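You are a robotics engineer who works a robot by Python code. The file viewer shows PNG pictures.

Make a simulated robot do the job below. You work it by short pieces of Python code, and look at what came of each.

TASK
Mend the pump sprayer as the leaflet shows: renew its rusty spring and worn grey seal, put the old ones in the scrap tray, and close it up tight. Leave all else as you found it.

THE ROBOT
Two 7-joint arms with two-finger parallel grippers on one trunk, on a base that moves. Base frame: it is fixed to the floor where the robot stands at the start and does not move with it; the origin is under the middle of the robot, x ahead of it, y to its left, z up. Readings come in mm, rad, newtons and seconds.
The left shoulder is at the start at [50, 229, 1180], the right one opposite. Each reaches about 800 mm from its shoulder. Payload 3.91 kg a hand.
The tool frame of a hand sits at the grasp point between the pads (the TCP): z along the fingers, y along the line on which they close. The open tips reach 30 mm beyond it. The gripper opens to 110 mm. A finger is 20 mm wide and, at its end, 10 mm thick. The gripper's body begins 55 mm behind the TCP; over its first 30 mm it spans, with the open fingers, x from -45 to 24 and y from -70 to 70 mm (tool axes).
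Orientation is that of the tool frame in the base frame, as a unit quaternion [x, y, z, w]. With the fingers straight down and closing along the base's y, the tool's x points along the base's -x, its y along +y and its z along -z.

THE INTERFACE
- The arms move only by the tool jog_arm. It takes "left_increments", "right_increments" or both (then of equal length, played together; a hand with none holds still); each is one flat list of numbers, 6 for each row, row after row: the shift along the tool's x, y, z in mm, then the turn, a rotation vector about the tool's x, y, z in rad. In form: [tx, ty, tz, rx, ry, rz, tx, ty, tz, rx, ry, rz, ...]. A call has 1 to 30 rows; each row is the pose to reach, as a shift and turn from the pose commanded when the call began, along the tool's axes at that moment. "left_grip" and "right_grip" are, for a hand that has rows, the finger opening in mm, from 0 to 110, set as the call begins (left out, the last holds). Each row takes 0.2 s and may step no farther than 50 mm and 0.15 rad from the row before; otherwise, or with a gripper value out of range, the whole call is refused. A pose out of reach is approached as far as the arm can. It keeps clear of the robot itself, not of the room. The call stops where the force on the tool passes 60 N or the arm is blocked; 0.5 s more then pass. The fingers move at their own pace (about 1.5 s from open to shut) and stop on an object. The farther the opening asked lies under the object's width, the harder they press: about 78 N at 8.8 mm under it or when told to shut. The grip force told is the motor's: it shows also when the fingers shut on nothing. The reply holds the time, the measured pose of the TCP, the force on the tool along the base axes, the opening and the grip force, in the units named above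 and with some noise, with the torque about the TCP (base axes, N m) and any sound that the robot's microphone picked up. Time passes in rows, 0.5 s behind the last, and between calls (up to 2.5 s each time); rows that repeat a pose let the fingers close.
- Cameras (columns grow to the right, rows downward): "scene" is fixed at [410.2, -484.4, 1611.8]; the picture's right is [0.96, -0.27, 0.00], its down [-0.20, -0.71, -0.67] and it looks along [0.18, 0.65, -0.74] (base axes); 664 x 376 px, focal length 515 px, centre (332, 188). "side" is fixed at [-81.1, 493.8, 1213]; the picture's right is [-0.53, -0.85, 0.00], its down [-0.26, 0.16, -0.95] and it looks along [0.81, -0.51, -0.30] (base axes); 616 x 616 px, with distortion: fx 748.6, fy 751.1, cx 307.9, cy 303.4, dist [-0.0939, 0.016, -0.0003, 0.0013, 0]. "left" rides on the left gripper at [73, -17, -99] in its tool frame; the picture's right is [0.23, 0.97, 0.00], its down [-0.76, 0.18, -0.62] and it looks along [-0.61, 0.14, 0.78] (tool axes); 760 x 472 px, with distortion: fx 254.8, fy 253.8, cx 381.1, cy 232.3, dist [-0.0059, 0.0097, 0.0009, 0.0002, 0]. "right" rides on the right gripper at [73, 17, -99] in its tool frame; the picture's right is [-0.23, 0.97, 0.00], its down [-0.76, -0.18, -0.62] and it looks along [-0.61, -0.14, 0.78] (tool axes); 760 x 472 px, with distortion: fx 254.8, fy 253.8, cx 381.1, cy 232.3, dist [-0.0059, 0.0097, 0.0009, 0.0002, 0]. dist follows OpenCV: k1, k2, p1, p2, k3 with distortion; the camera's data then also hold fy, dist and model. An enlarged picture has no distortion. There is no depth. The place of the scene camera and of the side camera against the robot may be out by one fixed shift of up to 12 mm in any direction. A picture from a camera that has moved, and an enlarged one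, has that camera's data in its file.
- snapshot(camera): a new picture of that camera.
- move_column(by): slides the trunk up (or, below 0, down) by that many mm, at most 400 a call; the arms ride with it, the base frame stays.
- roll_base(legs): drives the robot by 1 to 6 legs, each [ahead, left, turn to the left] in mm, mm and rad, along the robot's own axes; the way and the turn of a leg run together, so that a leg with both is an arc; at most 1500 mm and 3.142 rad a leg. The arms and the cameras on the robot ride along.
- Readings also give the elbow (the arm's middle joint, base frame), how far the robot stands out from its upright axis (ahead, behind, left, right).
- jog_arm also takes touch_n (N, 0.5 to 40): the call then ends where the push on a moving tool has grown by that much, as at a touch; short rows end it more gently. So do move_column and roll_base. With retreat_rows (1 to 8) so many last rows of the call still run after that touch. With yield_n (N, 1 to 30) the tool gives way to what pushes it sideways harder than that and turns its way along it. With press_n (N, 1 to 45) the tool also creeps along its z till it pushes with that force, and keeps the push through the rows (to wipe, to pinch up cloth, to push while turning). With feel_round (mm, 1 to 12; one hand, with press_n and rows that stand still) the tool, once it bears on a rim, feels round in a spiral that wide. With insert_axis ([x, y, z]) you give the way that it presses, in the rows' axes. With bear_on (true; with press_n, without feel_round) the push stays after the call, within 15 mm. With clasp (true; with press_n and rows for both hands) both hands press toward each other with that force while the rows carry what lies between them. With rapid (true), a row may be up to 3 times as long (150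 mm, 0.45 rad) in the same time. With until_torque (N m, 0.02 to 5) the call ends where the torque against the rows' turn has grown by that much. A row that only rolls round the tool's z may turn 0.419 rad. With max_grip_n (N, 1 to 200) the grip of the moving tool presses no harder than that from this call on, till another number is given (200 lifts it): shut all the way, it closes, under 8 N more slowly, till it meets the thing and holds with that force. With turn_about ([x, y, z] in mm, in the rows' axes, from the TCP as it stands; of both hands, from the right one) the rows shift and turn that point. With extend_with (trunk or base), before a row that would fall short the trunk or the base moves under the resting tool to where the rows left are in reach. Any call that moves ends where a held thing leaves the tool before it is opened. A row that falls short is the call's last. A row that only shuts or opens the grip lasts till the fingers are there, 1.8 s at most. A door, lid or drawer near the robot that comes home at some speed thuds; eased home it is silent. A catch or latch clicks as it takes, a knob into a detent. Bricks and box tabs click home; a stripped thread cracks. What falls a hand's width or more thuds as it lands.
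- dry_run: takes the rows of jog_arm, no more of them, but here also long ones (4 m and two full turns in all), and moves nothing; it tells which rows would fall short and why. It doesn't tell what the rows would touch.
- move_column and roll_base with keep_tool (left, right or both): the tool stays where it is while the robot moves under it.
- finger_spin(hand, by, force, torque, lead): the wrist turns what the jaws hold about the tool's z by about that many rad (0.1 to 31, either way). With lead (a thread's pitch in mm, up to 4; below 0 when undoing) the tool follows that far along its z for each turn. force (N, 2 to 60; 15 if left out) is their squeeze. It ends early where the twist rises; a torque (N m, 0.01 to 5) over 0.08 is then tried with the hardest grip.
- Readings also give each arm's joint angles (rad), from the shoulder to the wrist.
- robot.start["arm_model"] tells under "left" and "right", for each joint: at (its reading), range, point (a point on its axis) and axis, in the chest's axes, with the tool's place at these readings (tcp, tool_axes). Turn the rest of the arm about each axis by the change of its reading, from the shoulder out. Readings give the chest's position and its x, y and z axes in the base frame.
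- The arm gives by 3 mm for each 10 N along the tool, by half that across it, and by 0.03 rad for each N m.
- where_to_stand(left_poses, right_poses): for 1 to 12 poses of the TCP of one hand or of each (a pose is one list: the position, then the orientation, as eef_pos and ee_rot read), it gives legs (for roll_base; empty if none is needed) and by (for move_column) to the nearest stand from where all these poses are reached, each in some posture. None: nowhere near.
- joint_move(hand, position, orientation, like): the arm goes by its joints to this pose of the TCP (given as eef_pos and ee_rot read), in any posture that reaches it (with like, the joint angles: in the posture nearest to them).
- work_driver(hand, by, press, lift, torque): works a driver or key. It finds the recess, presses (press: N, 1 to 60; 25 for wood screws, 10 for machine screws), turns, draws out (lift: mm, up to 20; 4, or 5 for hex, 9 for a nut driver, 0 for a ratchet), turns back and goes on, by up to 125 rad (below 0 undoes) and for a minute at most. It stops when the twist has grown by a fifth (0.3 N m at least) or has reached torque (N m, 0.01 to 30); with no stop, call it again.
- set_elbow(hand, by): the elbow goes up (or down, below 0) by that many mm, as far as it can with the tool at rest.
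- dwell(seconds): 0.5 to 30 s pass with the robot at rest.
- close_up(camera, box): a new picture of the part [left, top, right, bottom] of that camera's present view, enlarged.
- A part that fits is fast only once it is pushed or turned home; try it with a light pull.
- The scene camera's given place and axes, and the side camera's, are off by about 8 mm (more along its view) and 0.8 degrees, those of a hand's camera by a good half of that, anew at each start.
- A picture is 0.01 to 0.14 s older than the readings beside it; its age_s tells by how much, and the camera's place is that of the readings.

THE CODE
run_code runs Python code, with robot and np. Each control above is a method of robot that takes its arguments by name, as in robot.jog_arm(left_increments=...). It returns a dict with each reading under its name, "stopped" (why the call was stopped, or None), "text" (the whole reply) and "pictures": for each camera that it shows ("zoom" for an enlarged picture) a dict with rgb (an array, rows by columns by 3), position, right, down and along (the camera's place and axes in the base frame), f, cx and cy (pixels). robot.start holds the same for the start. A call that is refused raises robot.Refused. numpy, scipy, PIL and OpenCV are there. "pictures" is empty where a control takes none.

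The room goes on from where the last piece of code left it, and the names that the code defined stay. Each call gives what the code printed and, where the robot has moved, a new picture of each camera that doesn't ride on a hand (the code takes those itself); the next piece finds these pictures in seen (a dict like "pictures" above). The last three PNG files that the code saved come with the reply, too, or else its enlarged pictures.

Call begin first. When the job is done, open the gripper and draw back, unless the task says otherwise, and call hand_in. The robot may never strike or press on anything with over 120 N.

Request:
begin()

```text
The code runs in /workdir/runs/start0.
t: 0.0
left_eef_pos: [314.6, 157.1, 1170.2]
left_ee_rot: [-0.001, 1.0, 0.0, 0.001]
left_force: [-0.5, -0.6, 0.7]
left_wrist_torque: [0.02, -0.01, 0.02]
left_finger_gap: 110.3
left_gripper_force: 0.1
left_joint angles: [1.772, 0.757, -1.122, 2.138, -1.101, 1.965, -1.632]
left_elbow: [279.1, 427.9, 1234.5]
right_eef_pos: [319.7, -147.6, 1240.2]
right_ee_rot: [0.0, 1.0, 0.001, 0.0]
right_force: [-0.3, 1.0, 0.2]
right_wrist_torque: [0.0, 0.0, 0.01]
right_finger_gap: 110.1
right_gripper_force: 0.2
right_joint angles: [2.002, 0.682, -1.189, 1.941, -0.967, 2.011, -1.676]
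right_elbow: [276.0, -411.0, 1292.5]
trunk travel left (down, up): [-400.0, 103.0]
robot x, y, heading: [-2.0, -1.5, 0.004]
stands out: [366.0, 295.0, 498.0, 478.0]
chest position: [-0.9, -0.3, 1179.3]
chest axes: [[1.0, 0.0, 0.0], [0.0, 1.0, 0.0], [0.0, 0.0, 1.0]]
at 0 s; pictures: scene, side
```

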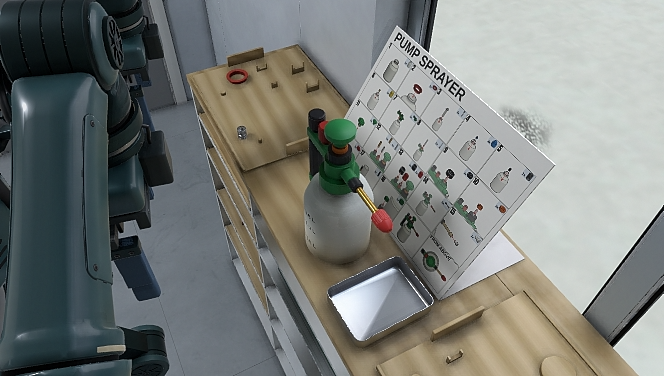

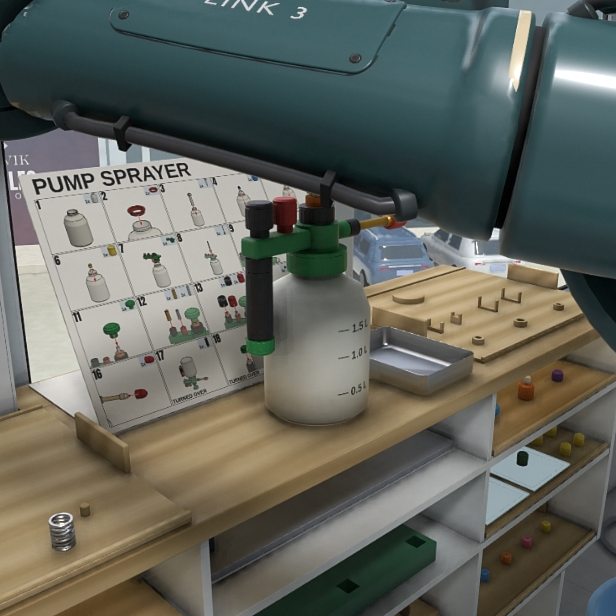

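```python
import numpy as np, cv2
from PIL import Image
print(robot.start.keys())
print(robot.start['arm_model'])
def save(p,name):
    Image.fromarray(p['rgb']).save(name)
r=robot.close_up(camera='scene',box=[340,15,570,310])
print(r['text']); print({k:(v if k!='rgb' else v.shape) for k,v in r['pictures']['zoom'].items()})
save(r['pictures']['zoom'],'a.png')
r=robot.close_up(camera='side',box=[10,140,310,440])
save(r['pictures']['zoom'],'b.png')
r=robot.snapshot(camera='left')
save(r['pictures']['left'],'c.png')
```

```text
dict_keys(['stopped', 'text', 't', 'left_eef_pos', 'left_ee_rot', 'left_force', 'left_wrist_torque', 'left_finger_gap', 'left_gripper_force', 'left_joint angles', 'left_elbow', 'right_eef_pos', 'right_ee_rot', 'right_force', 'right_wrist_torque', 'right_finger_gap', 'right_gripper_force', 'right_joint angles', 'right_elbow', 'trunk travel left (down, up)', 'robot x, y, heading', 'stands out', 'chest position', 'chest axes', 'pictures', 'arm_model'])
{'left': {'at': [1.77186, 0.75817, -1.12137, 2.13768, -1.10148, 1.96594, -1.63118], 'range': [[-1.15192, 2.96706], [-0.40143, 2.56563], [-2.56563, 2.56563], [0.03491, 2.51327], [-2.86234, 2.86234], [-2.00713, 2.00713], [-3.00197, 3.00197]], 'point': [[50.0, 164.6, 0.0], [50.0, 229.0, 0.0], [116.2, 293.0, 13.5], [280.9, 429.1, 55.9], [304.0, 345.3, 101.3], [315.6, 157.4, 180.0], [315.6, 157.4, 125.0]], 'axis': [[0.0, -1.0, 0.0], [-0.1997, 0.0, 0.9799], [-0.7114, -0.6876, -0.145], [0.4726, -0.3154, -0.8229], [-0.0568, 0.9209, -0.3856], [0.9981, 0.0616, 0.0], [-0.0001, 0.0007, 1.0]], 'slides': [False, False, False, False, False, False, False], 'tcp': [315.6, 157.3, -10.0], 'tool_axes': [[-1.0, -0.0011, -0.0001], [-0.0011, 1.0, -0.0007], [0.0001, -0.0007, -1.0]]}, 'right': {'at': [2.00137, 0.68277, -1.18892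, 1.9415, -0.96691, 2.00992, -1.67587], 'range': [[-1.15192, 2.96706], [-0.40143, 2.56563], [-2.56563, 2.56563], [0.03491, 2.51327], [-2.86234, 2.86234], [-2.00713, 2.00713], [-3.00197, 3.00197]], 'point': [[50.0, -164.6, 0.0], [50.0, -229.0, 0.0], [115.6, -287.7, 30.1], [276.1, -410.2, 112.0], [301.1, -330.4, 163.2], [320.6, -146.9, 250.1], [320.6, -146.8, 195.1]], 'axis': [[0.0, -1.0, 0.0], [0.4174, 0.0, -0.9087], [0.705, -0.631, 0.3238], [-0.601, -0.2891, 0.7451], [0.0956, 0.8996, 0.4261], [-0.9944, 0.1052, 0.0009], [-0.0008, 0.0011, -1.0]], 'slides': [False, False, False, False, False, False, False], 'tcp': [320.5, -146.7, 60.1], 'tool_axes': [[-1.0, 0.0003, 0.0008], [0.0003, 1.0, 0.0011], [-0.0008, 0.0011, -1.0]]}}
1.27 times; it has an f, cx and cy of its own
{'position': array([ 410.2, -484.4, 1611.8]), 'right': array([ 0.9619, -0.2732,  0.    ]), 'down': array([-0.2018, -0.7105, -0.6741]), 'along': array([ 0.1842,  0.6485, -0.7386]), 'f': 655.8, 'cx': 240.8, 'cy': 220.5, 'age_s': 0.091, 'rgb': (376, 664, 3)}
at 0 s; pictures: a.png, b.png, c.png
```

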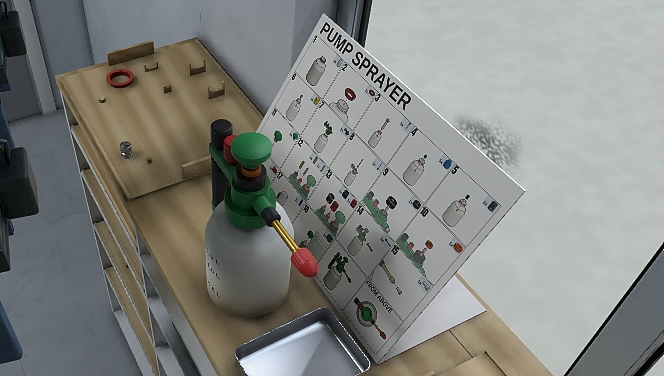

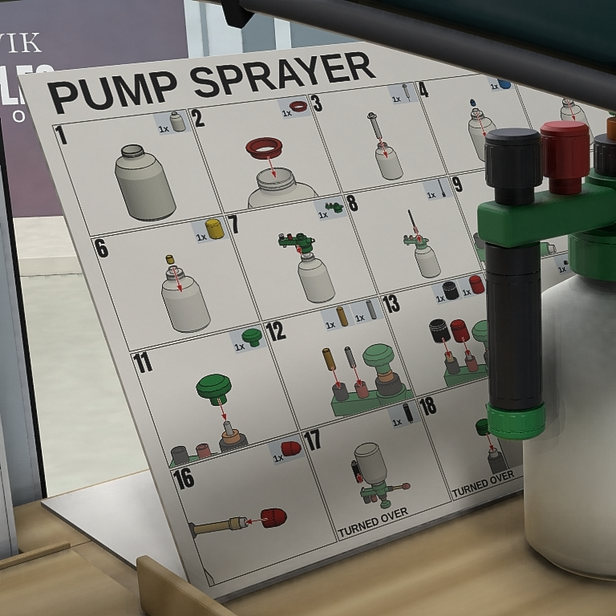

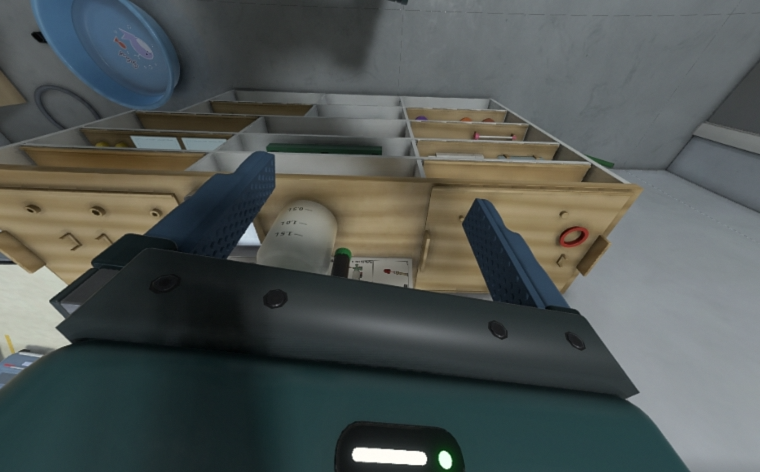

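```python
def zoom(cam,box,name):
    r=robot.close_up(camera=cam,box=list(box)); p=r['pictures']['zoom']; save(p,name); return p
zoom('side',[25,180,155,310],'a.png')
zoom('side',[150,170,280,300],'b.png')
zoom('side',[60,270,200,410],'c.png')
```

```text
at 0 s; pictures: a.png, b.png, c.png
```

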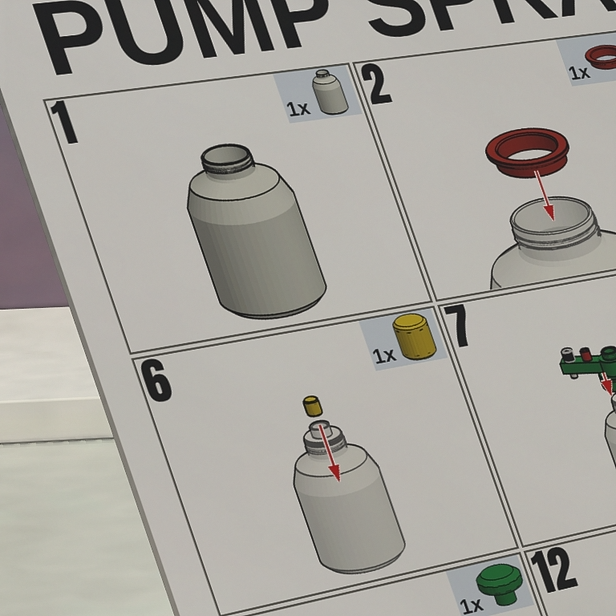

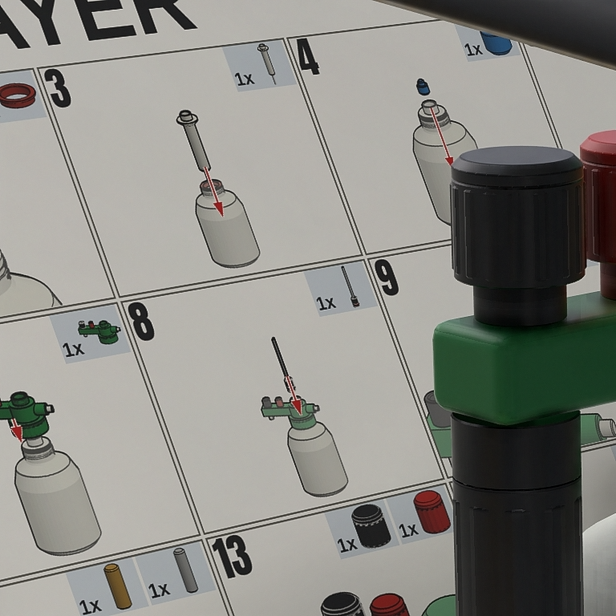

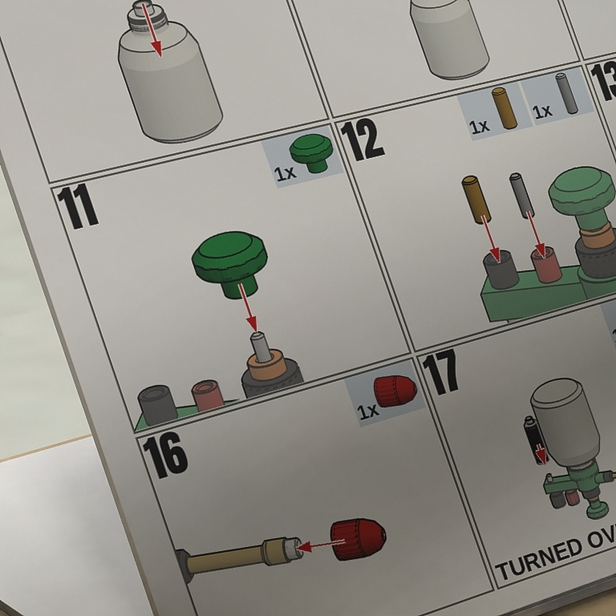

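```python
zoom('side',[150,270,280,400],'a.png')
zoom('scene',[420,130,550,215],'b.png')
zoom('scene',[390,180,520,260],'c.png')
```

```text
at 0 s; pictures: a.png, b.png, c.png
```

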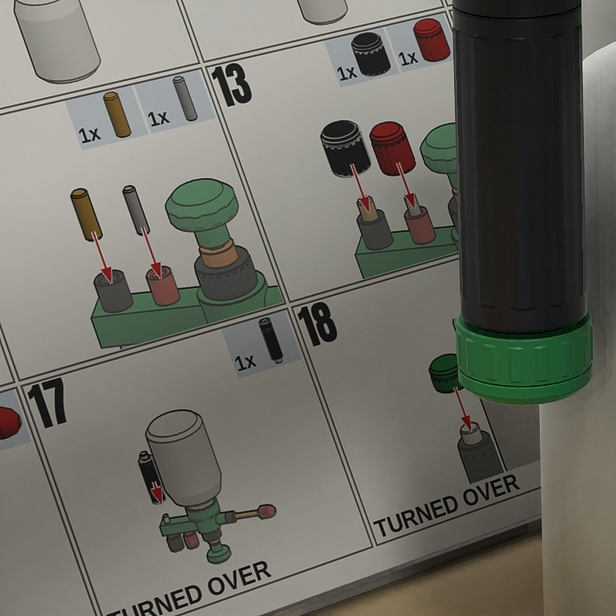

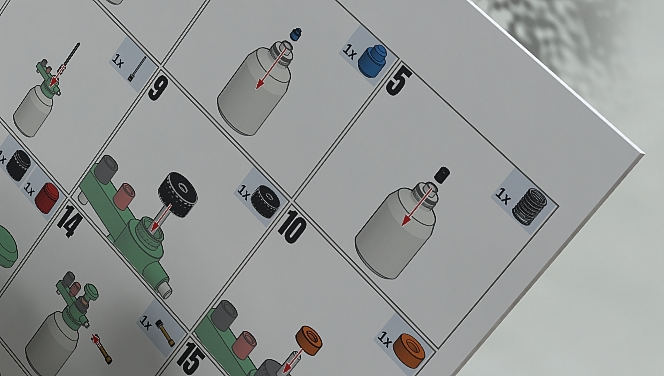

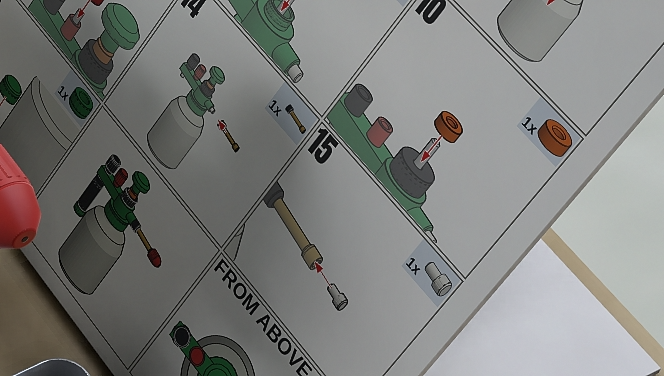

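```python
import time
zoom('scene',[180,35,340,175],'a.png')
zoom('side',[350,240,616,420],'b.png')
zoom('side',[220,170,430,430],'c.png')
```

```text
at 0 s; pictures: a.png, b.png, c.png
```

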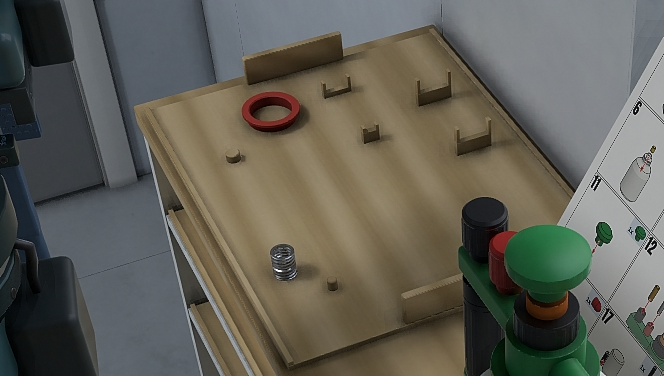

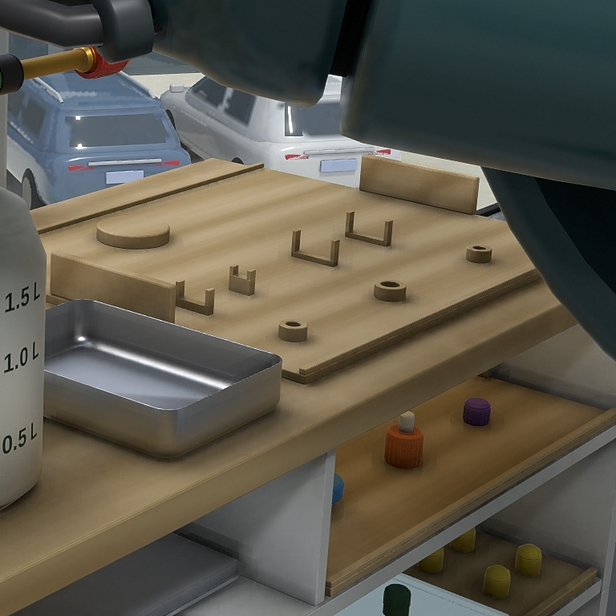

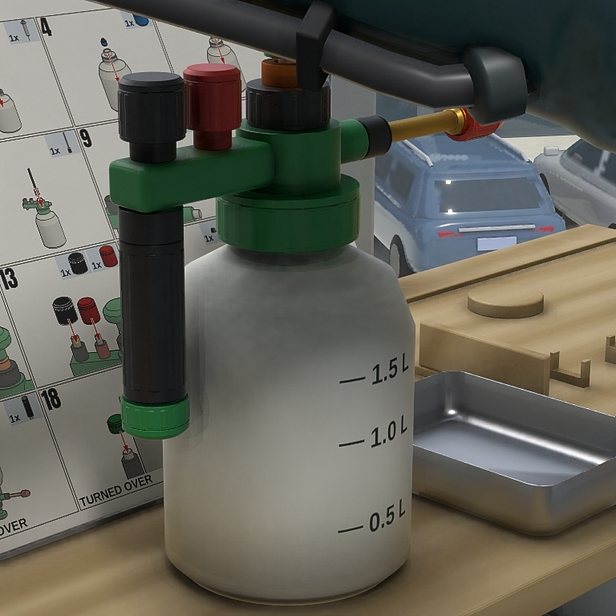

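```python
from scipy.spatial.transform import Rotation as Rot
np.set_printoptions(precision=3,suppress=True,linewidth=160)
def ray(p,u,v):
    f=p['f']; fy=p.get('fy',f)
    if 'dist' in p and p['dist'] is not None:
        K=np.array([[f,0,p['cx']],[0,fy,p['cy']],[0,0,1.]])
        x,y=cv2.undistortPoints(np.array([[[u,v]]],float),K,np.array(p['dist'],float))[0,0]
    else:
        x=(u-p['cx'])/f; y=(v-p['cy'])/fy
    d=np.array(p['along'])+x*np.array(p['right'])+y*np.array(p['down'])
    return np.array(p['position'],float), d/np.linalg.norm(d)
def tri(*obs):
    A=np.zeros((3,3)); b=np.zeros(3); rs=[]
    for p,u,v in obs:
        o,d=ray(p,u,v); M=np.eye(3)-np.outer(d,d); A+=M; b+=M@o; rs.append((o,M))
    X=np.linalg.solve(A,b)
    return X,[round(float(np.linalg.norm(M@(X-o))),1) for o,M in rs]
def onz(p,u,v,z):
    o,d=ray(p,u,v); return o+d*(z-o[2])/d[2]
def proj(p,X):
    X=np.atleast_2d(np.array(X,float))-np.array(p['position'])
    c=np.stack([X@np.array(p['right']),X@np.array(p['down']),X@np.array(p['along'])],1)
    f=p['f']; fy=p.get('fy',f)
    K=np.array([[f,0,p['cx']],[0,fy,p['cy']],[0,0,1.]])
    D=np.array(p['dist'],float) if p.get('dist') is not None else np.zeros(5)
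    return cv2.projectPoints(c,np.zeros(3),np.zeros(3),K,D)[0][:,0].squeeze()
S0=robot.start['pictures']['scene']; D0=robot.start['pictures']['side']
print({k:v for k,v in D0.items() if k!='rgb'})
print('black cap',tri((S0,317,113),(D0,258,203)))
print('nozzle',tri((S0,382,221),(D0,400,218)))
print('spring top',tri((S0,241.5,129),(D0,62,517)))
print('peg',tri((S0,260,140),(D0,85,507)))
print('tray corner',tri((S0,362,346),(D0,473,352)))
print('tray corner',tri((S0,329,290),(D0,426,376)))
```

```text
{'position': array([ -81.1,  493.8, 1213. ]), 'right': array([-0.532, -0.847,  0.   ]), 'down': array([-0.256,  0.161, -0.953]), 'along': array([ 0.807, -0.507, -0.302]), 'f': 748.6, 'cx': 307.9, 'cy': 303.4, 'fy': 751.1, 'dist': array([-0.094,  0.016, -0.   ,  0.001,  0.   ]), 'model': 'radial', 'age_s': 0.047}
black cap (array([ 564.484,  145.354, 1083.228]), [1.7, 1.7])
nozzle (array([ 602.983,  -64.377, 1041.602]), [0.4, 0.4])
spring top (array([453.989, 389.004, 871.501]), [1.9, 1.9])
peg (array([487.871, 362.31 , 853.653]), [1.5, 1.5])
tray corner (array([ 553.485, -155.554,  867.02 ]), [3.4, 3.4])
tray corner (array([527.98 , -51.039, 869.216]), [0.3, 0.3])
at 0 s; pictures: none, as the robot has not moved
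```

```python
def zs(cam,c,half,name,up=1,crop=None):
    r=robot.close_up(camera=cam,box=[c[0]-half[0],c[1]-half[1],c[0]+half[0],c[1]+half[1]]); p=r['pictures']['zoom']
    im=Image.fromarray(p['rgb'])
    if crop: im=im.crop(crop)
    if up!=1: im=im.resize((int(im.width*up),int(im.height*up)),Image.LANCZOS)
    im.save(name); print(r['text'][:60]); return p
zs('side',(190,205),(45,45),'a.png',1.6)
zs('side',(190,260),(45,45),'b.png',1.6)
zs('scene',(480,160),(50,28),'c.png',1.8)
```

```text
6.74 times; it has an f, cx and cy of its own
6.77 times; it has an f, cx and cy of its own
6.64 times; it has an f, cx and cy of its own
at 0 s; pictures: a.png, b.png, c.png
```

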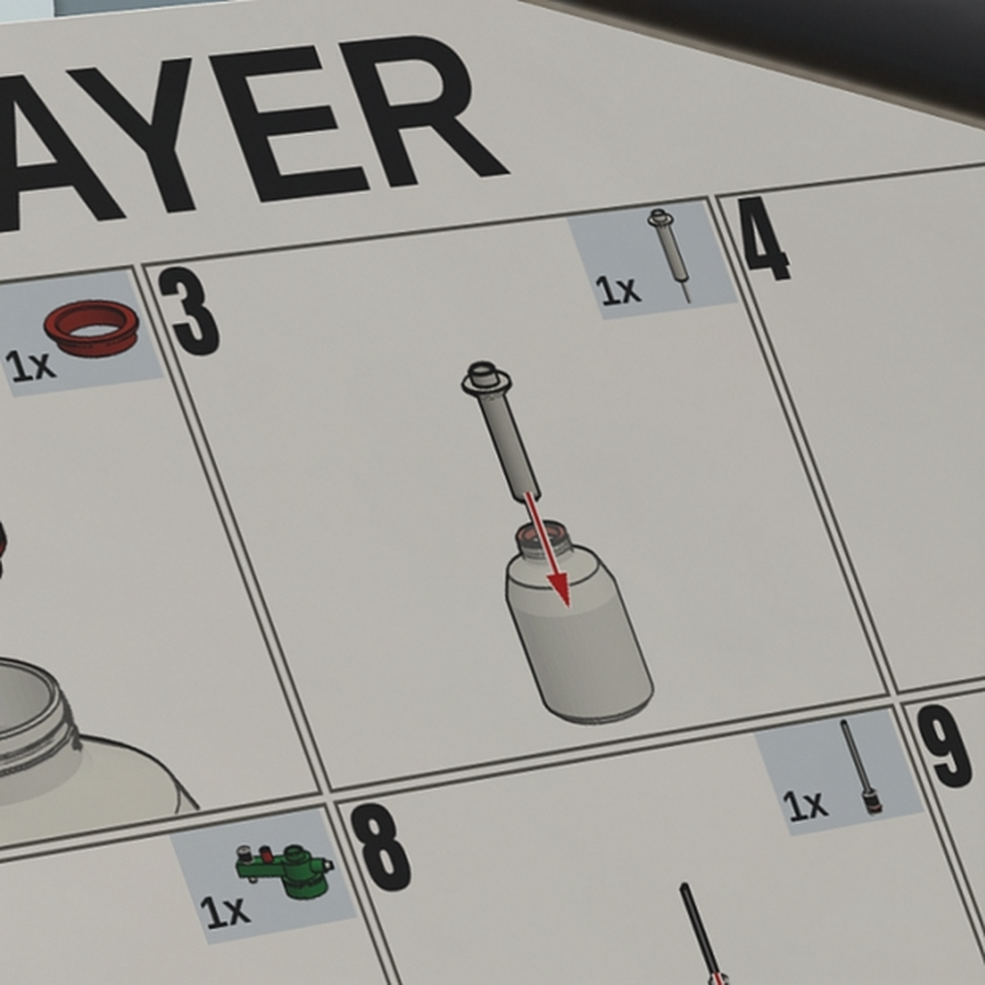

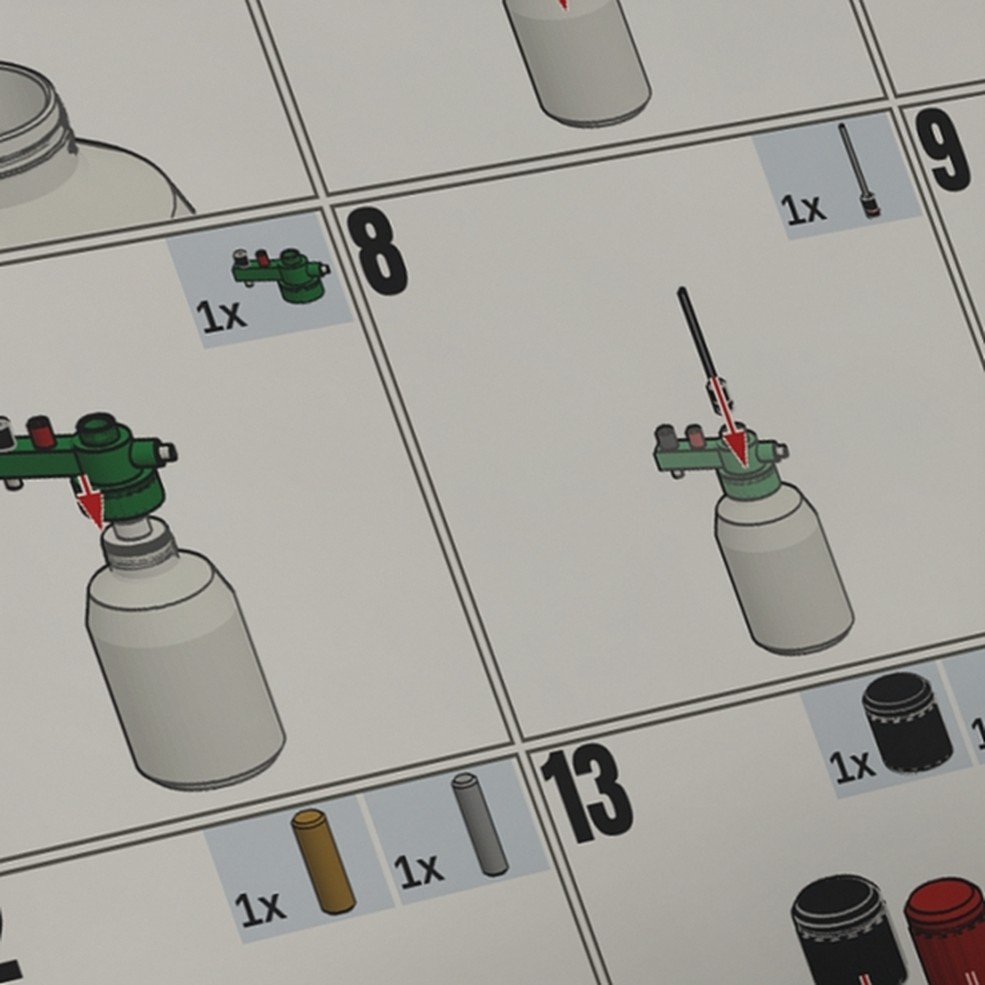

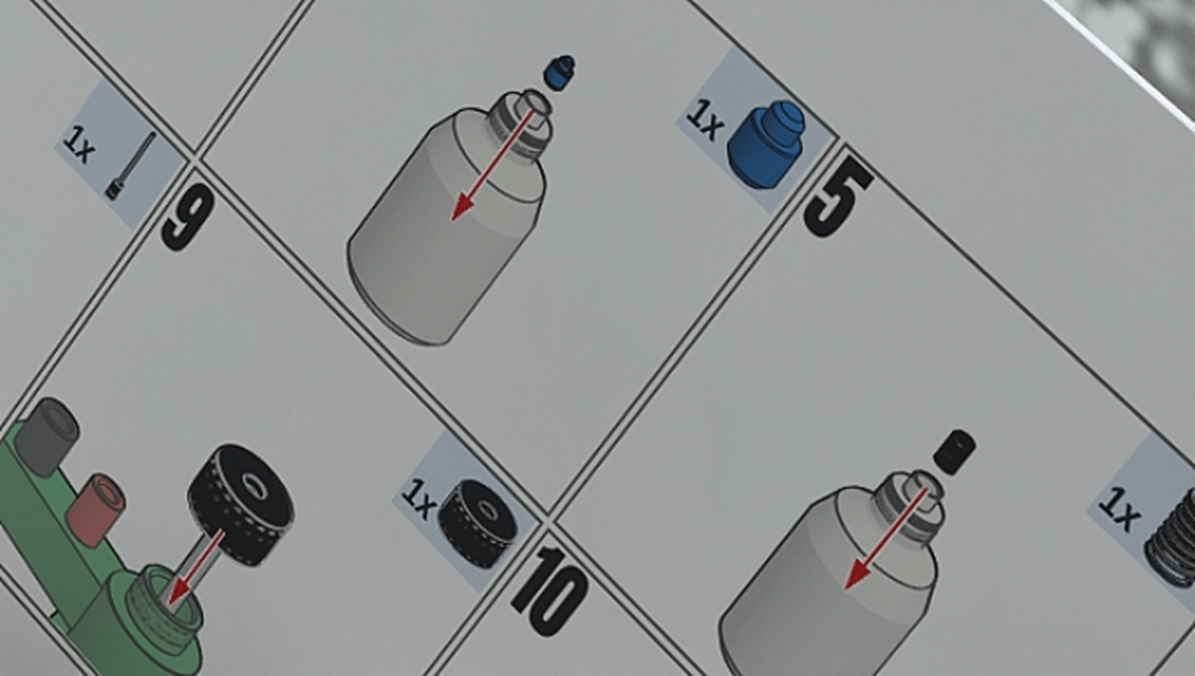

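```python
ST=dict(robot.start)
def upd(r):
    for k,v in r.items():
        if k!='pictures': ST[k]=v
    return r
def pose(h): return np.array(ST[h+'_eef_pos'],float), Rot.from_quat(ST[h+'_ee_rot'])
def brief(r,hs=('left','right')):
    for h in hs:
        if h+'_eef_pos' in r:
            R=Rot.from_quat(r[h+'_ee_rot']).as_matrix()
            print(h,np.round(r[h+'_eef_pos'],1),'z',np.round(R[:,2],3),'y',np.round(R[:,1],3),'F',r[h+'_force'],'T',r[h+'_wrist_torque'],'gap',r[h+'_finger_gap'],r[h+'_gripper_force'])
    print('  t',r.get('t'),'stopped:',r.get('stopped'),'| extra:',[l for l in r['text'].split('\n') if not l.split(':')[0] in robot.start and l.strip()])
def frame(z,y):
    z=np.array(z,float); z/=np.linalg.norm(z); y=np.array(y,float); y-=z*(y@z); y/=np.linalg.norm(y)
    return Rot.from_matrix(np.stack([np.cross(y,z),y,z],1))
def down(deg=0):
    return Rot.from_euler('z',deg,degrees=True)*frame([0,0,-1],[0,1,0])
def rows_to(h,P,R=None,v=35,w=0.11,n=None,hold=0,ease=True):
    p0,R0=pose(h); P=np.array(P,float)
    if R is None: R=R0
    d=R0.inv().apply(P-p0); rv=(R0.inv()*R).as_rotvec()
    if n is None: n=int(max(1,np.ceil(np.linalg.norm(d)/v),np.ceil(np.linalg.norm(rv)/w)))
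    s=np.arange(1,n+1)/n
    if ease and n>=4: s=0.7*s+0.3*(0.5-0.5*np.cos(np.pi*s))
    s=np.r_[s,np.ones(hold)]
    return np.c_[np.outer(s,d),np.outer(s,rv)]
def jog(h,rows,grip=None,quiet=False,**kw):
    a={h+'_increments':[float(x) for x in np.array(rows,float).ravel()]}
    if grip is not None: a[h+'_grip']=float(grip)
    r=upd(robot.jog_arm(**a,**kw))
    if not quiet: brief(r,(h,))
    return r
def goto(h,P,R=None,grip=None,v=35,w=0.11,hold=0,quiet=False,**kw):
    if R is None: R=pose(h)[1]
    while True:
        rows=rows_to(h,P,R,v,w)
        if len(rows)+hold<=30:
            return jog(h,rows_to(h,P,R,v,w,hold=hold),grip,quiet,**kw)
        r=jog(h,rows[:min(28,len(rows)//2)],grip,True,**kw)
        if r['stopped']: brief(r,(h,)); return r
def dry(h,P,R=None):
    rows=rows_to(h,P,R,v=45,w=0.13,ease=False)
    if len(rows)>30: rows=rows_to(h,P,R,n=30,ease=False)
    r=robot.dry_run(**{h+'_increments':[float(x) for x in rows.ravel()]}); print('dry',h,r['text']); return r
def snap(cam,name=None,rot=False):
    r=robot.snapshot(camera=cam); p=r['pictures'][cam]
    if name: 
        im=Image.fromarray(p['rgb']); 
        if rot: im=im.rotate(180)
        im.save(name)
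    return p
dry('left',[500,400,1130],down())
dry('right',[560,-260,1180],down())
```

```text
dry left every row is in reach
dry right every row is in reach
at 0 s; pictures: scene, side
```

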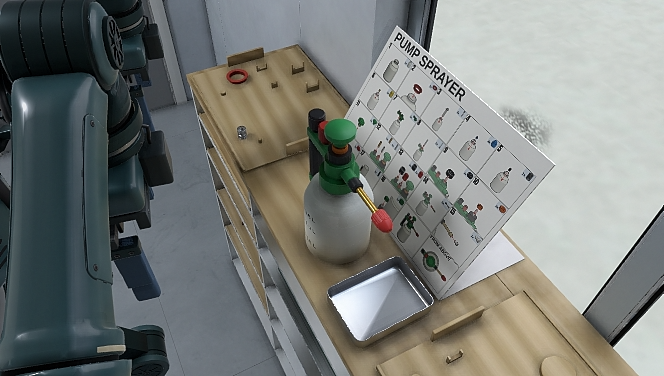

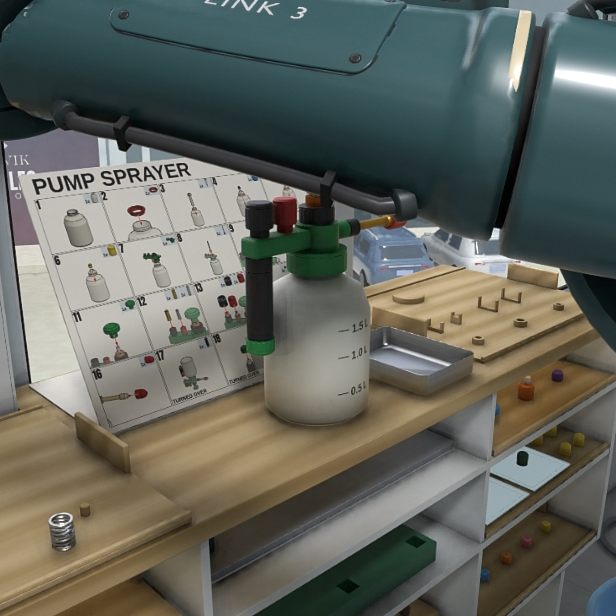

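```python
print('leaflet TL',tri((S0,397,25),(D0,18,172)))
print('leaflet BL',onz(D0,107,428,842),'BR',onz(S0,440,300,842),'TR',onz(S0,555,164,1110))
print('table corners',onz(S0,187,74,842),onz(S0,298,44,842),onz(S0,340,350,842),onz(S0,560,295,842))
goto('left',[500,400,1130],down())
goto('right',[560,-260,1180],down())
L1=snap('left','a.png',True); R1=snap('right','b.png',True)
print({k:v for k,v in L1.items() if k!='rgb'})
```

```text
leaflet TL (array([ 769.547,  331.368, 1104.554]), [2.8, 2.8])
leaflet BL [648.813 292.904 842.   ] BR [ 707.711 -104.831  842.   ] TR [ 843.372  -84.722 1110.   ]
table corners [355.16  668.967 842.   ] [658.113 726.874 842.   ] [ 520.006 -143.887  842.   ] [ 908.139 -151.762  842.   ]
left [ 501.   401.  1129.8] z [ 0.    -0.002 -1.   ] y [ 0.     1.    -0.002] F [0.3, -0.1, 0.1] T [-0.01, -0.01, -0.01] gap 110.3 0.0
  t 2.3 stopped: None | extra: ["left joints allow a turn about the tool's z of: [0.175, -5.76]"]
right [ 561.8 -260.3 1179.9] z [-0.002  0.004 -1.   ] y [0.    1.    0.004] F [0.7, -0.2, -0.2] T [-0.02, 0.01, 0.0] gap 110.1 0.1
  t 4.4 stopped: None | extra: ["right joints allow a turn about the tool's z of: [5.76, -0.349]"]
{'position': array([ 427.1,  382.6, 1228.5]), 'right': array([-0.228,  0.974, -0.001]), 'down': array([0.761, 0.178, 0.623]), 'along': array([ 0.607,  0.141, -0.782]), 'f': 254.8, 'cx': 381.1, 'cy': 232.3, 'fy': 253.8, 'dist': array([-0.006,  0.01 ,  0.001,  0.   ,  0.   ]), 'model': 'radial', 'age_s': 0.032}
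at 4 s; pictures: scene, side, a.png, b.png
```

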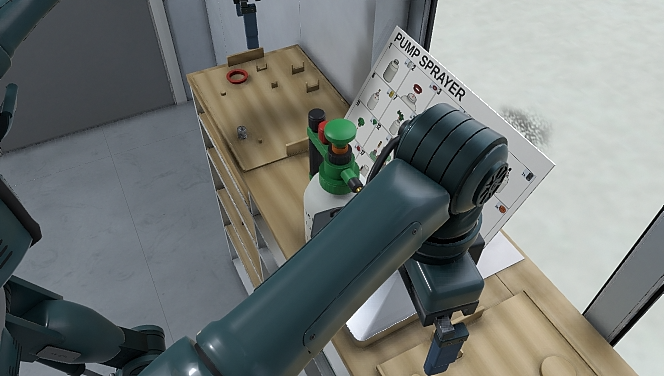

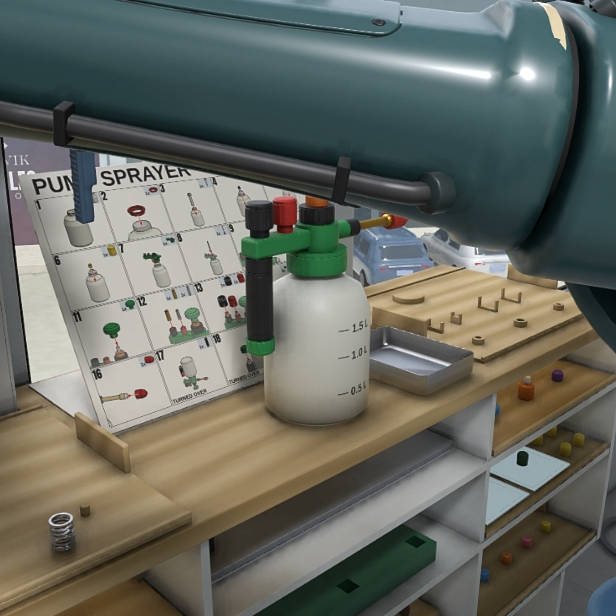

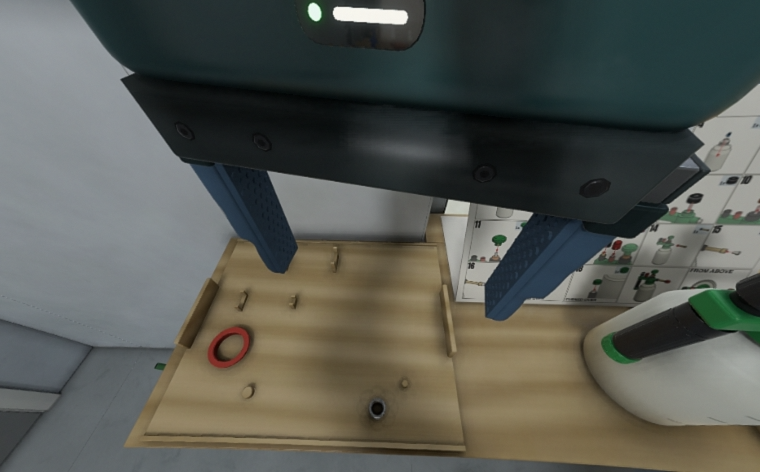

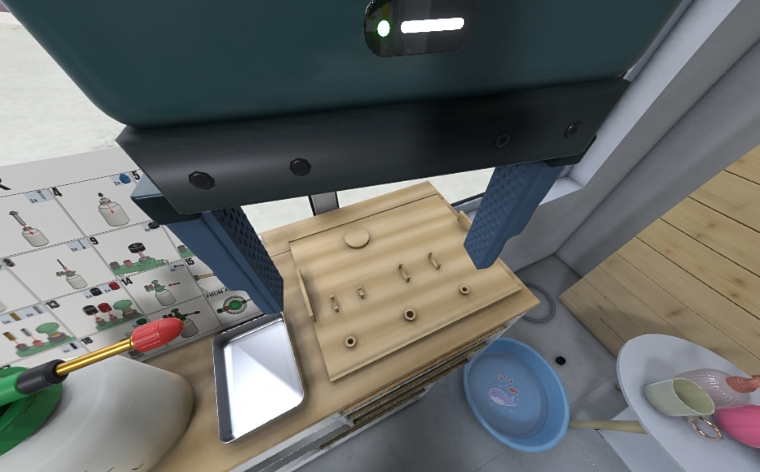

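```python
def ortho(p,z,xr,yr,s=1.5,grid=50):
    xs=np.arange(xr[1],xr[0],-1/s); ys=np.arange(yr[1],yr[0],-1/s)
    Y,X=np.meshgrid(ys,xs); P=np.stack([X.ravel(),Y.ravel(),np.full(X.size,z)],1)
    c=P-np.array(p['position']); zc=c@np.array(p['along']); x=(c@np.array(p['right']))/zc; y=(c@np.array(p['down']))/zc
    if p.get('dist') is not None:
        k1,k2,p1,p2,k3=p['dist']; r2=x*x+y*y; g=1+k1*r2+k2*r2*r2+k3*r2**3
        x,y=x*g+2*p1*x*y+p2*(r2+2*x*x), y*g+p1*(r2+2*y*y)+2*p2*x*y
    u=p['f']*x+p['cx']; v=p.get('fy',p['f'])*y+p['cy']; u[zc<1]=-1
    im=cv2.remap(np.ascontiguousarray(p['rgb']),u.reshape(X.shape).astype('f4'),v.reshape(X.shape).astype('f4'),cv2.INTER_CUBIC)
    if grid:
        for gx in range(int(np.ceil(xr[0]/grid))*grid,int(xr[1]),grid):
            r=int(round((xr[1]-gx)*s)); im[min(r,im.shape[0]-1),::3]=(0,255,255); cv2.putText(im,str(gx),(2,r-2),0,0.4,(255,255,0),1)
        for gy in range(int(np.ceil(yr[0]/grid))*grid,int(yr[1]),grid):
            c_=int(round((yr[1]-gy)*s)); im[::3,min(c_,im.shape[1]-1)]=(0,255,255); cv2.putText(im,str(gy),(c_+2,12),0,0.4,(255,255,0),1)
    return im
Image.fromarray(ortho(L1,848,(350,800),(0,720))).save('a.png')
Image.fromarray(ortho(R1,848,(450,950),(-620,120))).save('b.png')
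Image.fromarray(ortho(S0,845,(350,950),(-320,750),1.1)).save('c.png')
```

```text
at 4 s; pictures: a.png, b.png, c.png
```

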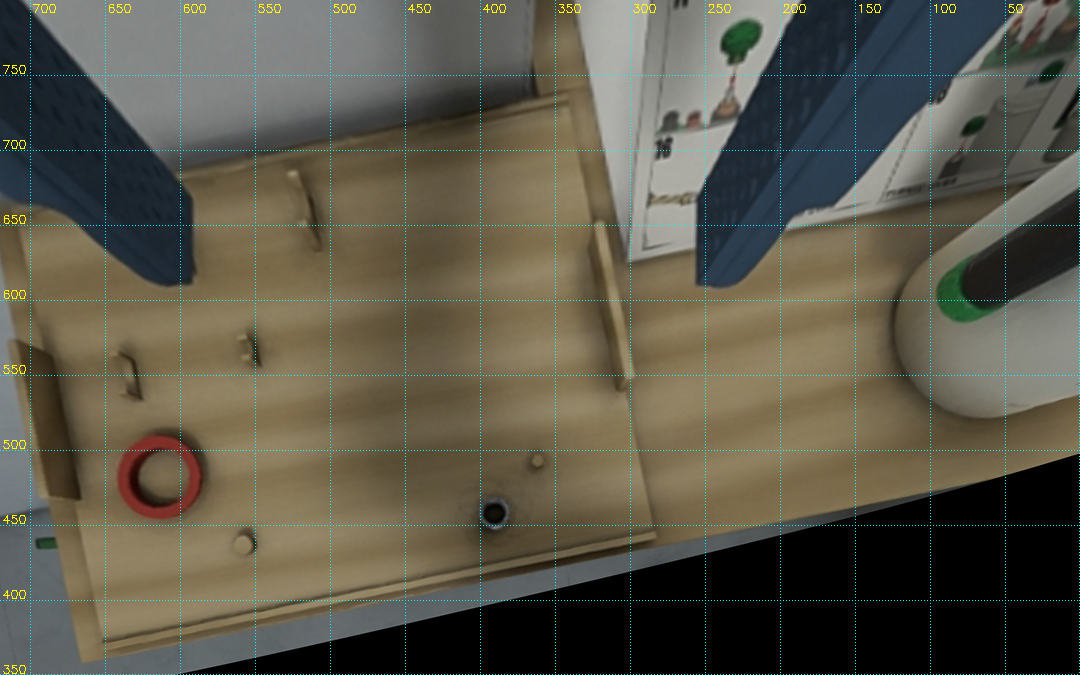

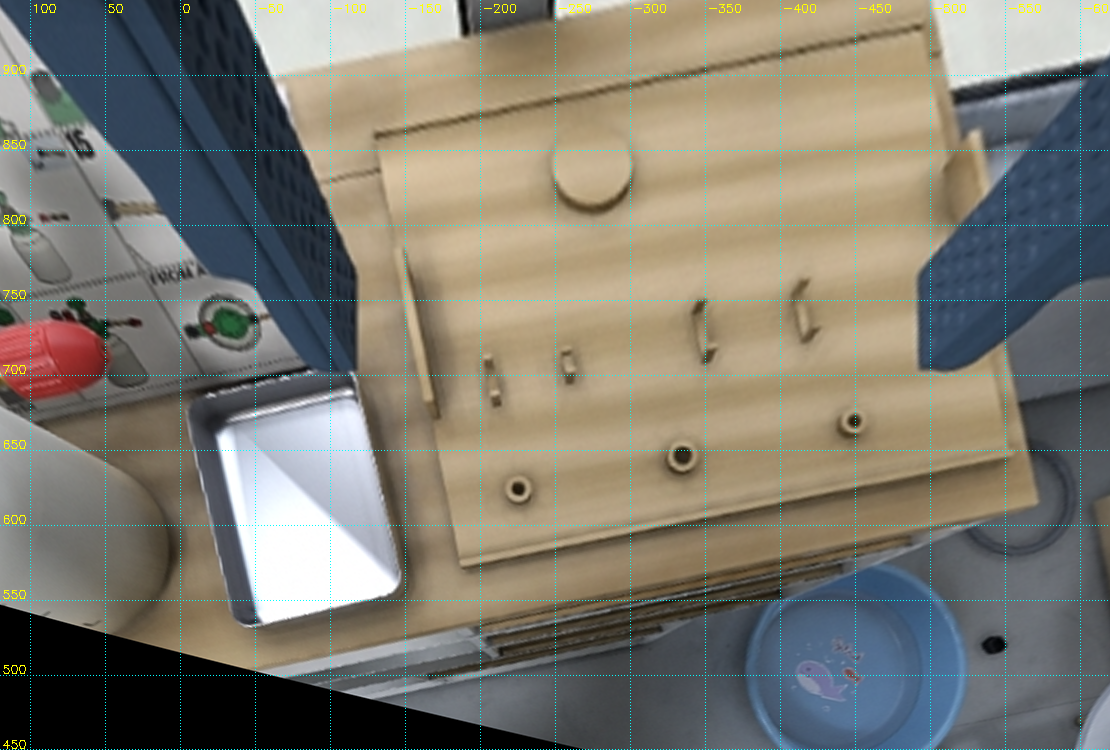

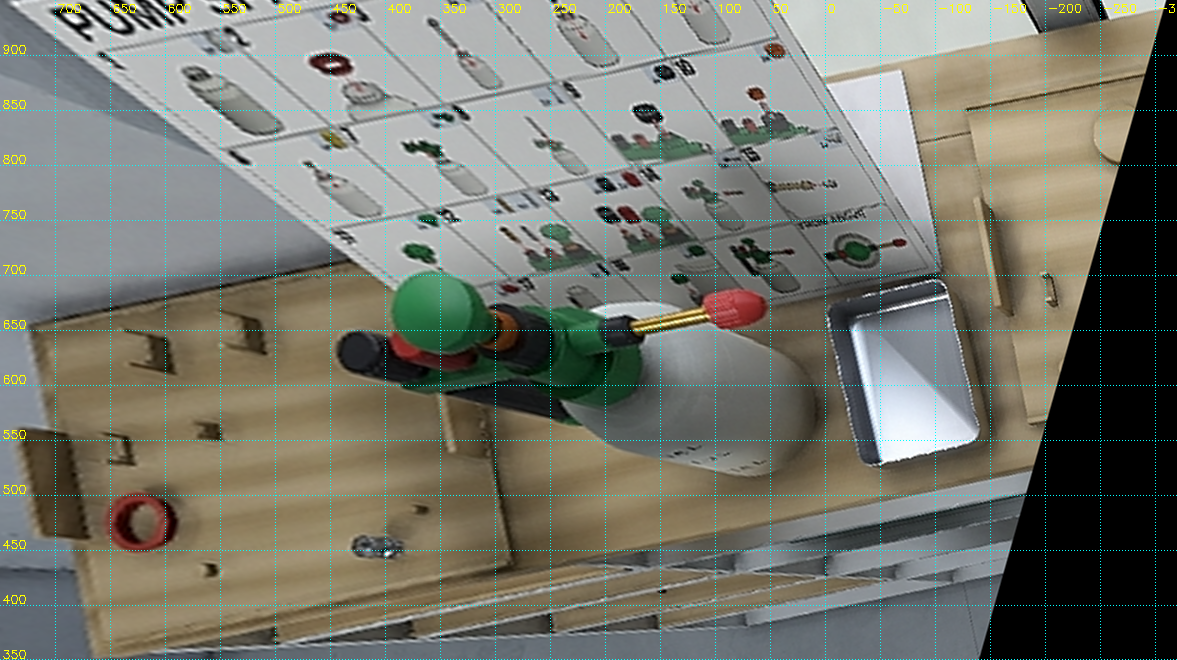

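```python
np.set_printoptions(precision=5); print(L1['right'],L1['position'],ST['left_ee_rot']); np.set_printoptions(precision=3)
goto('right',[450,-300,1200],down())
goto('left',[450,380,1180],down())
r=upd(robot.roll_base(legs=[[0,0,0.193],[90,-10,0]])); print(r['text'])
```

```text
[-0.2276  0.9738 -0.0008] [ 427.1  382.6 1228.5] [-0.001, 1.0, 0.0, 0.001]
right [ 449.4 -299.9 1199.8] z [ 0.004 -0.006 -1.   ] y [ 0.     1.    -0.006] F [-0.3, 0.4, -0.3] T [-0.01, 0.01, -0.03] gap 110.1 0.1
  t 5.6 stopped: None | extra: ["right joints allow a turn about the tool's z of: [5.585, -0.524]"]
left [ 450.7  378.8 1179.6] z [ 0.002  0.    -1.   ] y [0. 1. 0.] F [0.3, 0.5, 0.8] T [-0.02, 0.02, 0.02] gap 110.3 0.0
  t 6.6 stopped: None | extra: ["left joints allow a turn about the tool's z of: [0.349, -5.585]"]
t: 8.7
left_eef_pos: [458.0, 466.6, 1177.6]
left_ee_rot: [-0.098, 0.995, 0.0, 0.001]
left_force: [-0.9, -0.3, 0.4]
left_wrist_torque: [0.03, 0.01, 0.03]
left_finger_gap: 110.3
left_gripper_force: 0.1
left_joint angles: [2.014, 1.075, -1.569, 1.525, -1.367, 1.969, -2.648]
left_elbow: [190.3, 530.1, 1247.5]
right_eef_pos: [586.5, -200.3, 1200.1]
right_ee_rot: [-0.096, 0.995, -0.004, 0.002]
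right_force: [0.3, -0.2, -0.7]
right_wrist_torque: [-0.02, 0.01, -0.02]
right_finger_gap: 110.1
right_gripper_force: 0.1
right_joint angles: [2.168, 0.923, -1.721, 1.585, -1.21, 1.894, -2.45]
right_elbow: [393.1, -405.9, 1288.4]
trunk travel left (down, up): [-398.0, 105.0]
robot x, y, heading: [85.8, 11.7, 0.194]
stands out: [497.0, 295.0, 551.0, 530.0]
chest position: [89.5, 6.8, 1177.7]
chest axes: [[0.9814, 0.1919, -0.0006], [-0.1919, 0.9814, 0.0001], [0.0006, 0.0, 1.0]]
at 9 s; pictures: scene, side
```

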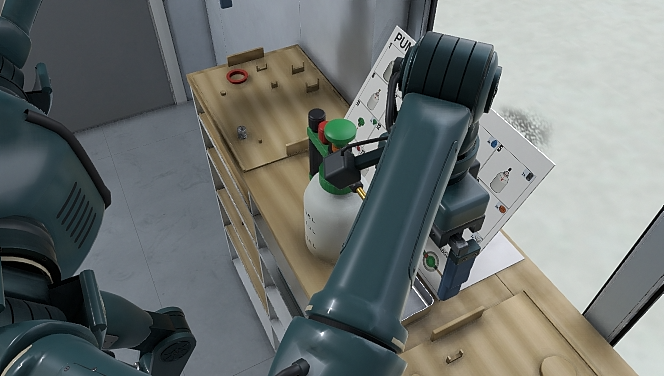

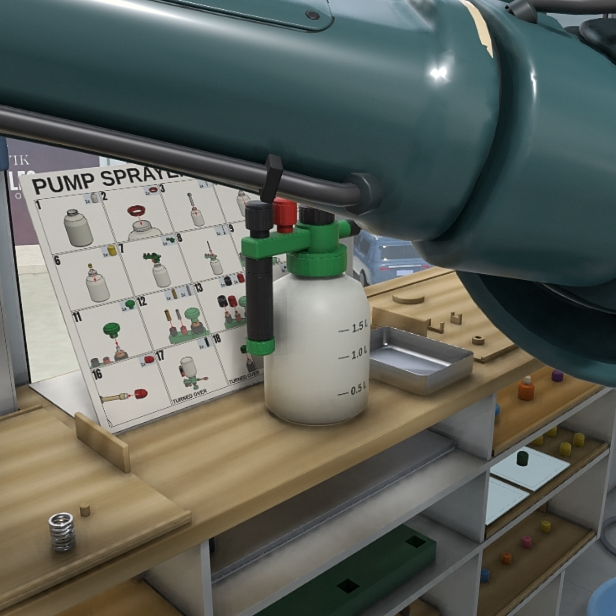

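```python
r=upd(robot.move_column(by=80)); brief(r)
TH=np.degrees(0.194); EX=np.array([np.cos(.194),np.sin(.194),0]); EY=np.array([-np.sin(.194),np.cos(.194),0]); EZ=np.array([0,0,1.])
B0=np.array([582,68,0.])
def T(a,b,z): return B0+a*EX+b*EY+z*EZ      # table-aligned coords about the bottle
def Ti(P): P=np.array(P,float)-B0; return np.array([P@EX,P@EY,P[...,2]]).T
def Td(a,b,c): return a*EX+b*EY+c*EZ
def dn(deg=0): return down(TH+deg)
AM=robot.start['arm_model']
def fk(h,q,full=False):
    m=AM[h]; R=np.eye(3); t=np.zeros(3); pts=[]
    for i in range(7):
        p=np.array(m['point'][i]); pts.append(R@p+t)
        Ri=Rot.from_rotvec(np.array(m['axis'][i])*(q[i]-m['at'][i])).as_matrix()
        t=t+R@(p-Ri@p); R=R@Ri
    C=np.array(ST['chest axes']).T; c=np.array(ST['chest position'])
    P=C@(R@np.array(m['tcp'])+t)+c; Rt=C@R@np.array(m['tool_axes']).T
    if full: return P,Rt,[C@p+c for p in pts]
    return P,Rt
from scipy.optimize import least_squares
def ik(h,P,R,q0=None,w=3.0):
    m=AM[h]; lo,hi=np.array(m['range']).T
    q0=np.array(ST[h+'_joint angles'] if q0 is None else q0,float); q0=np.clip(q0,lo+.031,hi-.031); Rm=R.as_matrix()
    def f(q):
        p,r=fk(h,q); return np.r_[p-P,300*Rot.from_matrix(Rm.T@r).as_rotvec(),w*(q-q0)]
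    s=least_squares(f,q0,bounds=(lo+.03,hi-.03)); e=f(s.x)
    return s.x,round(float(np.linalg.norm(e[:6])),1)
for h in('left','right'): print(fk(h,ST[h+'_joint angles'])[0],ST[h+'_eef_pos'])
CAL={'left':[],'right':[]}
def calshot(h):
    ps=[]
    for box in ([60,0,420,224],[340,0,700,224]):
        ps.append(robot.close_up(camera=h,box=box)['pictures']['zoom'])
    CAL[h].append(ps); return ps
goto('right',T(-20,-40,1260),dn())
ps=calshot('right')
Image.fromarray(np.hstack([p['rgb'] for p in ps])).rotate(180).save('a.png')
```

```text
left [ 457.8  465.7 1258. ] z [ 0.002  0.    -1.   ] y [-0.195  0.981 -0.   ] F [0.5, 0.4, -0.6] T [-0.02, 0.03, 0.01] gap 110.3 0.2
right [ 586.7 -200.6 1280.1] z [ 0.003 -0.008 -1.   ] y [-0.191  0.982 -0.008] F [0.3, 0.5, -0.2] T [0.02, -0.02, -0.02] gap 110.1 0.1
  t 10.2 stopped: None | extra: []
[ 457.898  468.337 1257.514] [457.8, 465.7, 1258.0]
[ 587.42  -200.018 1279.036] [586.7, -200.6, 1280.1]
right [ 569.3   26.  1261.4] z [ 0.006 -0.001 -1.   ] y [-0.191  0.982 -0.003] F [0.5, -0.2, -0.4] T [0.01, 0.01, -0.01] gap 110.1 0.1
  t 12.5 stopped: None | extra: ["right joints allow a turn about the tool's z of: [5.411, -0.873]"]
at 13 s; pictures: scene, side, a.png
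```

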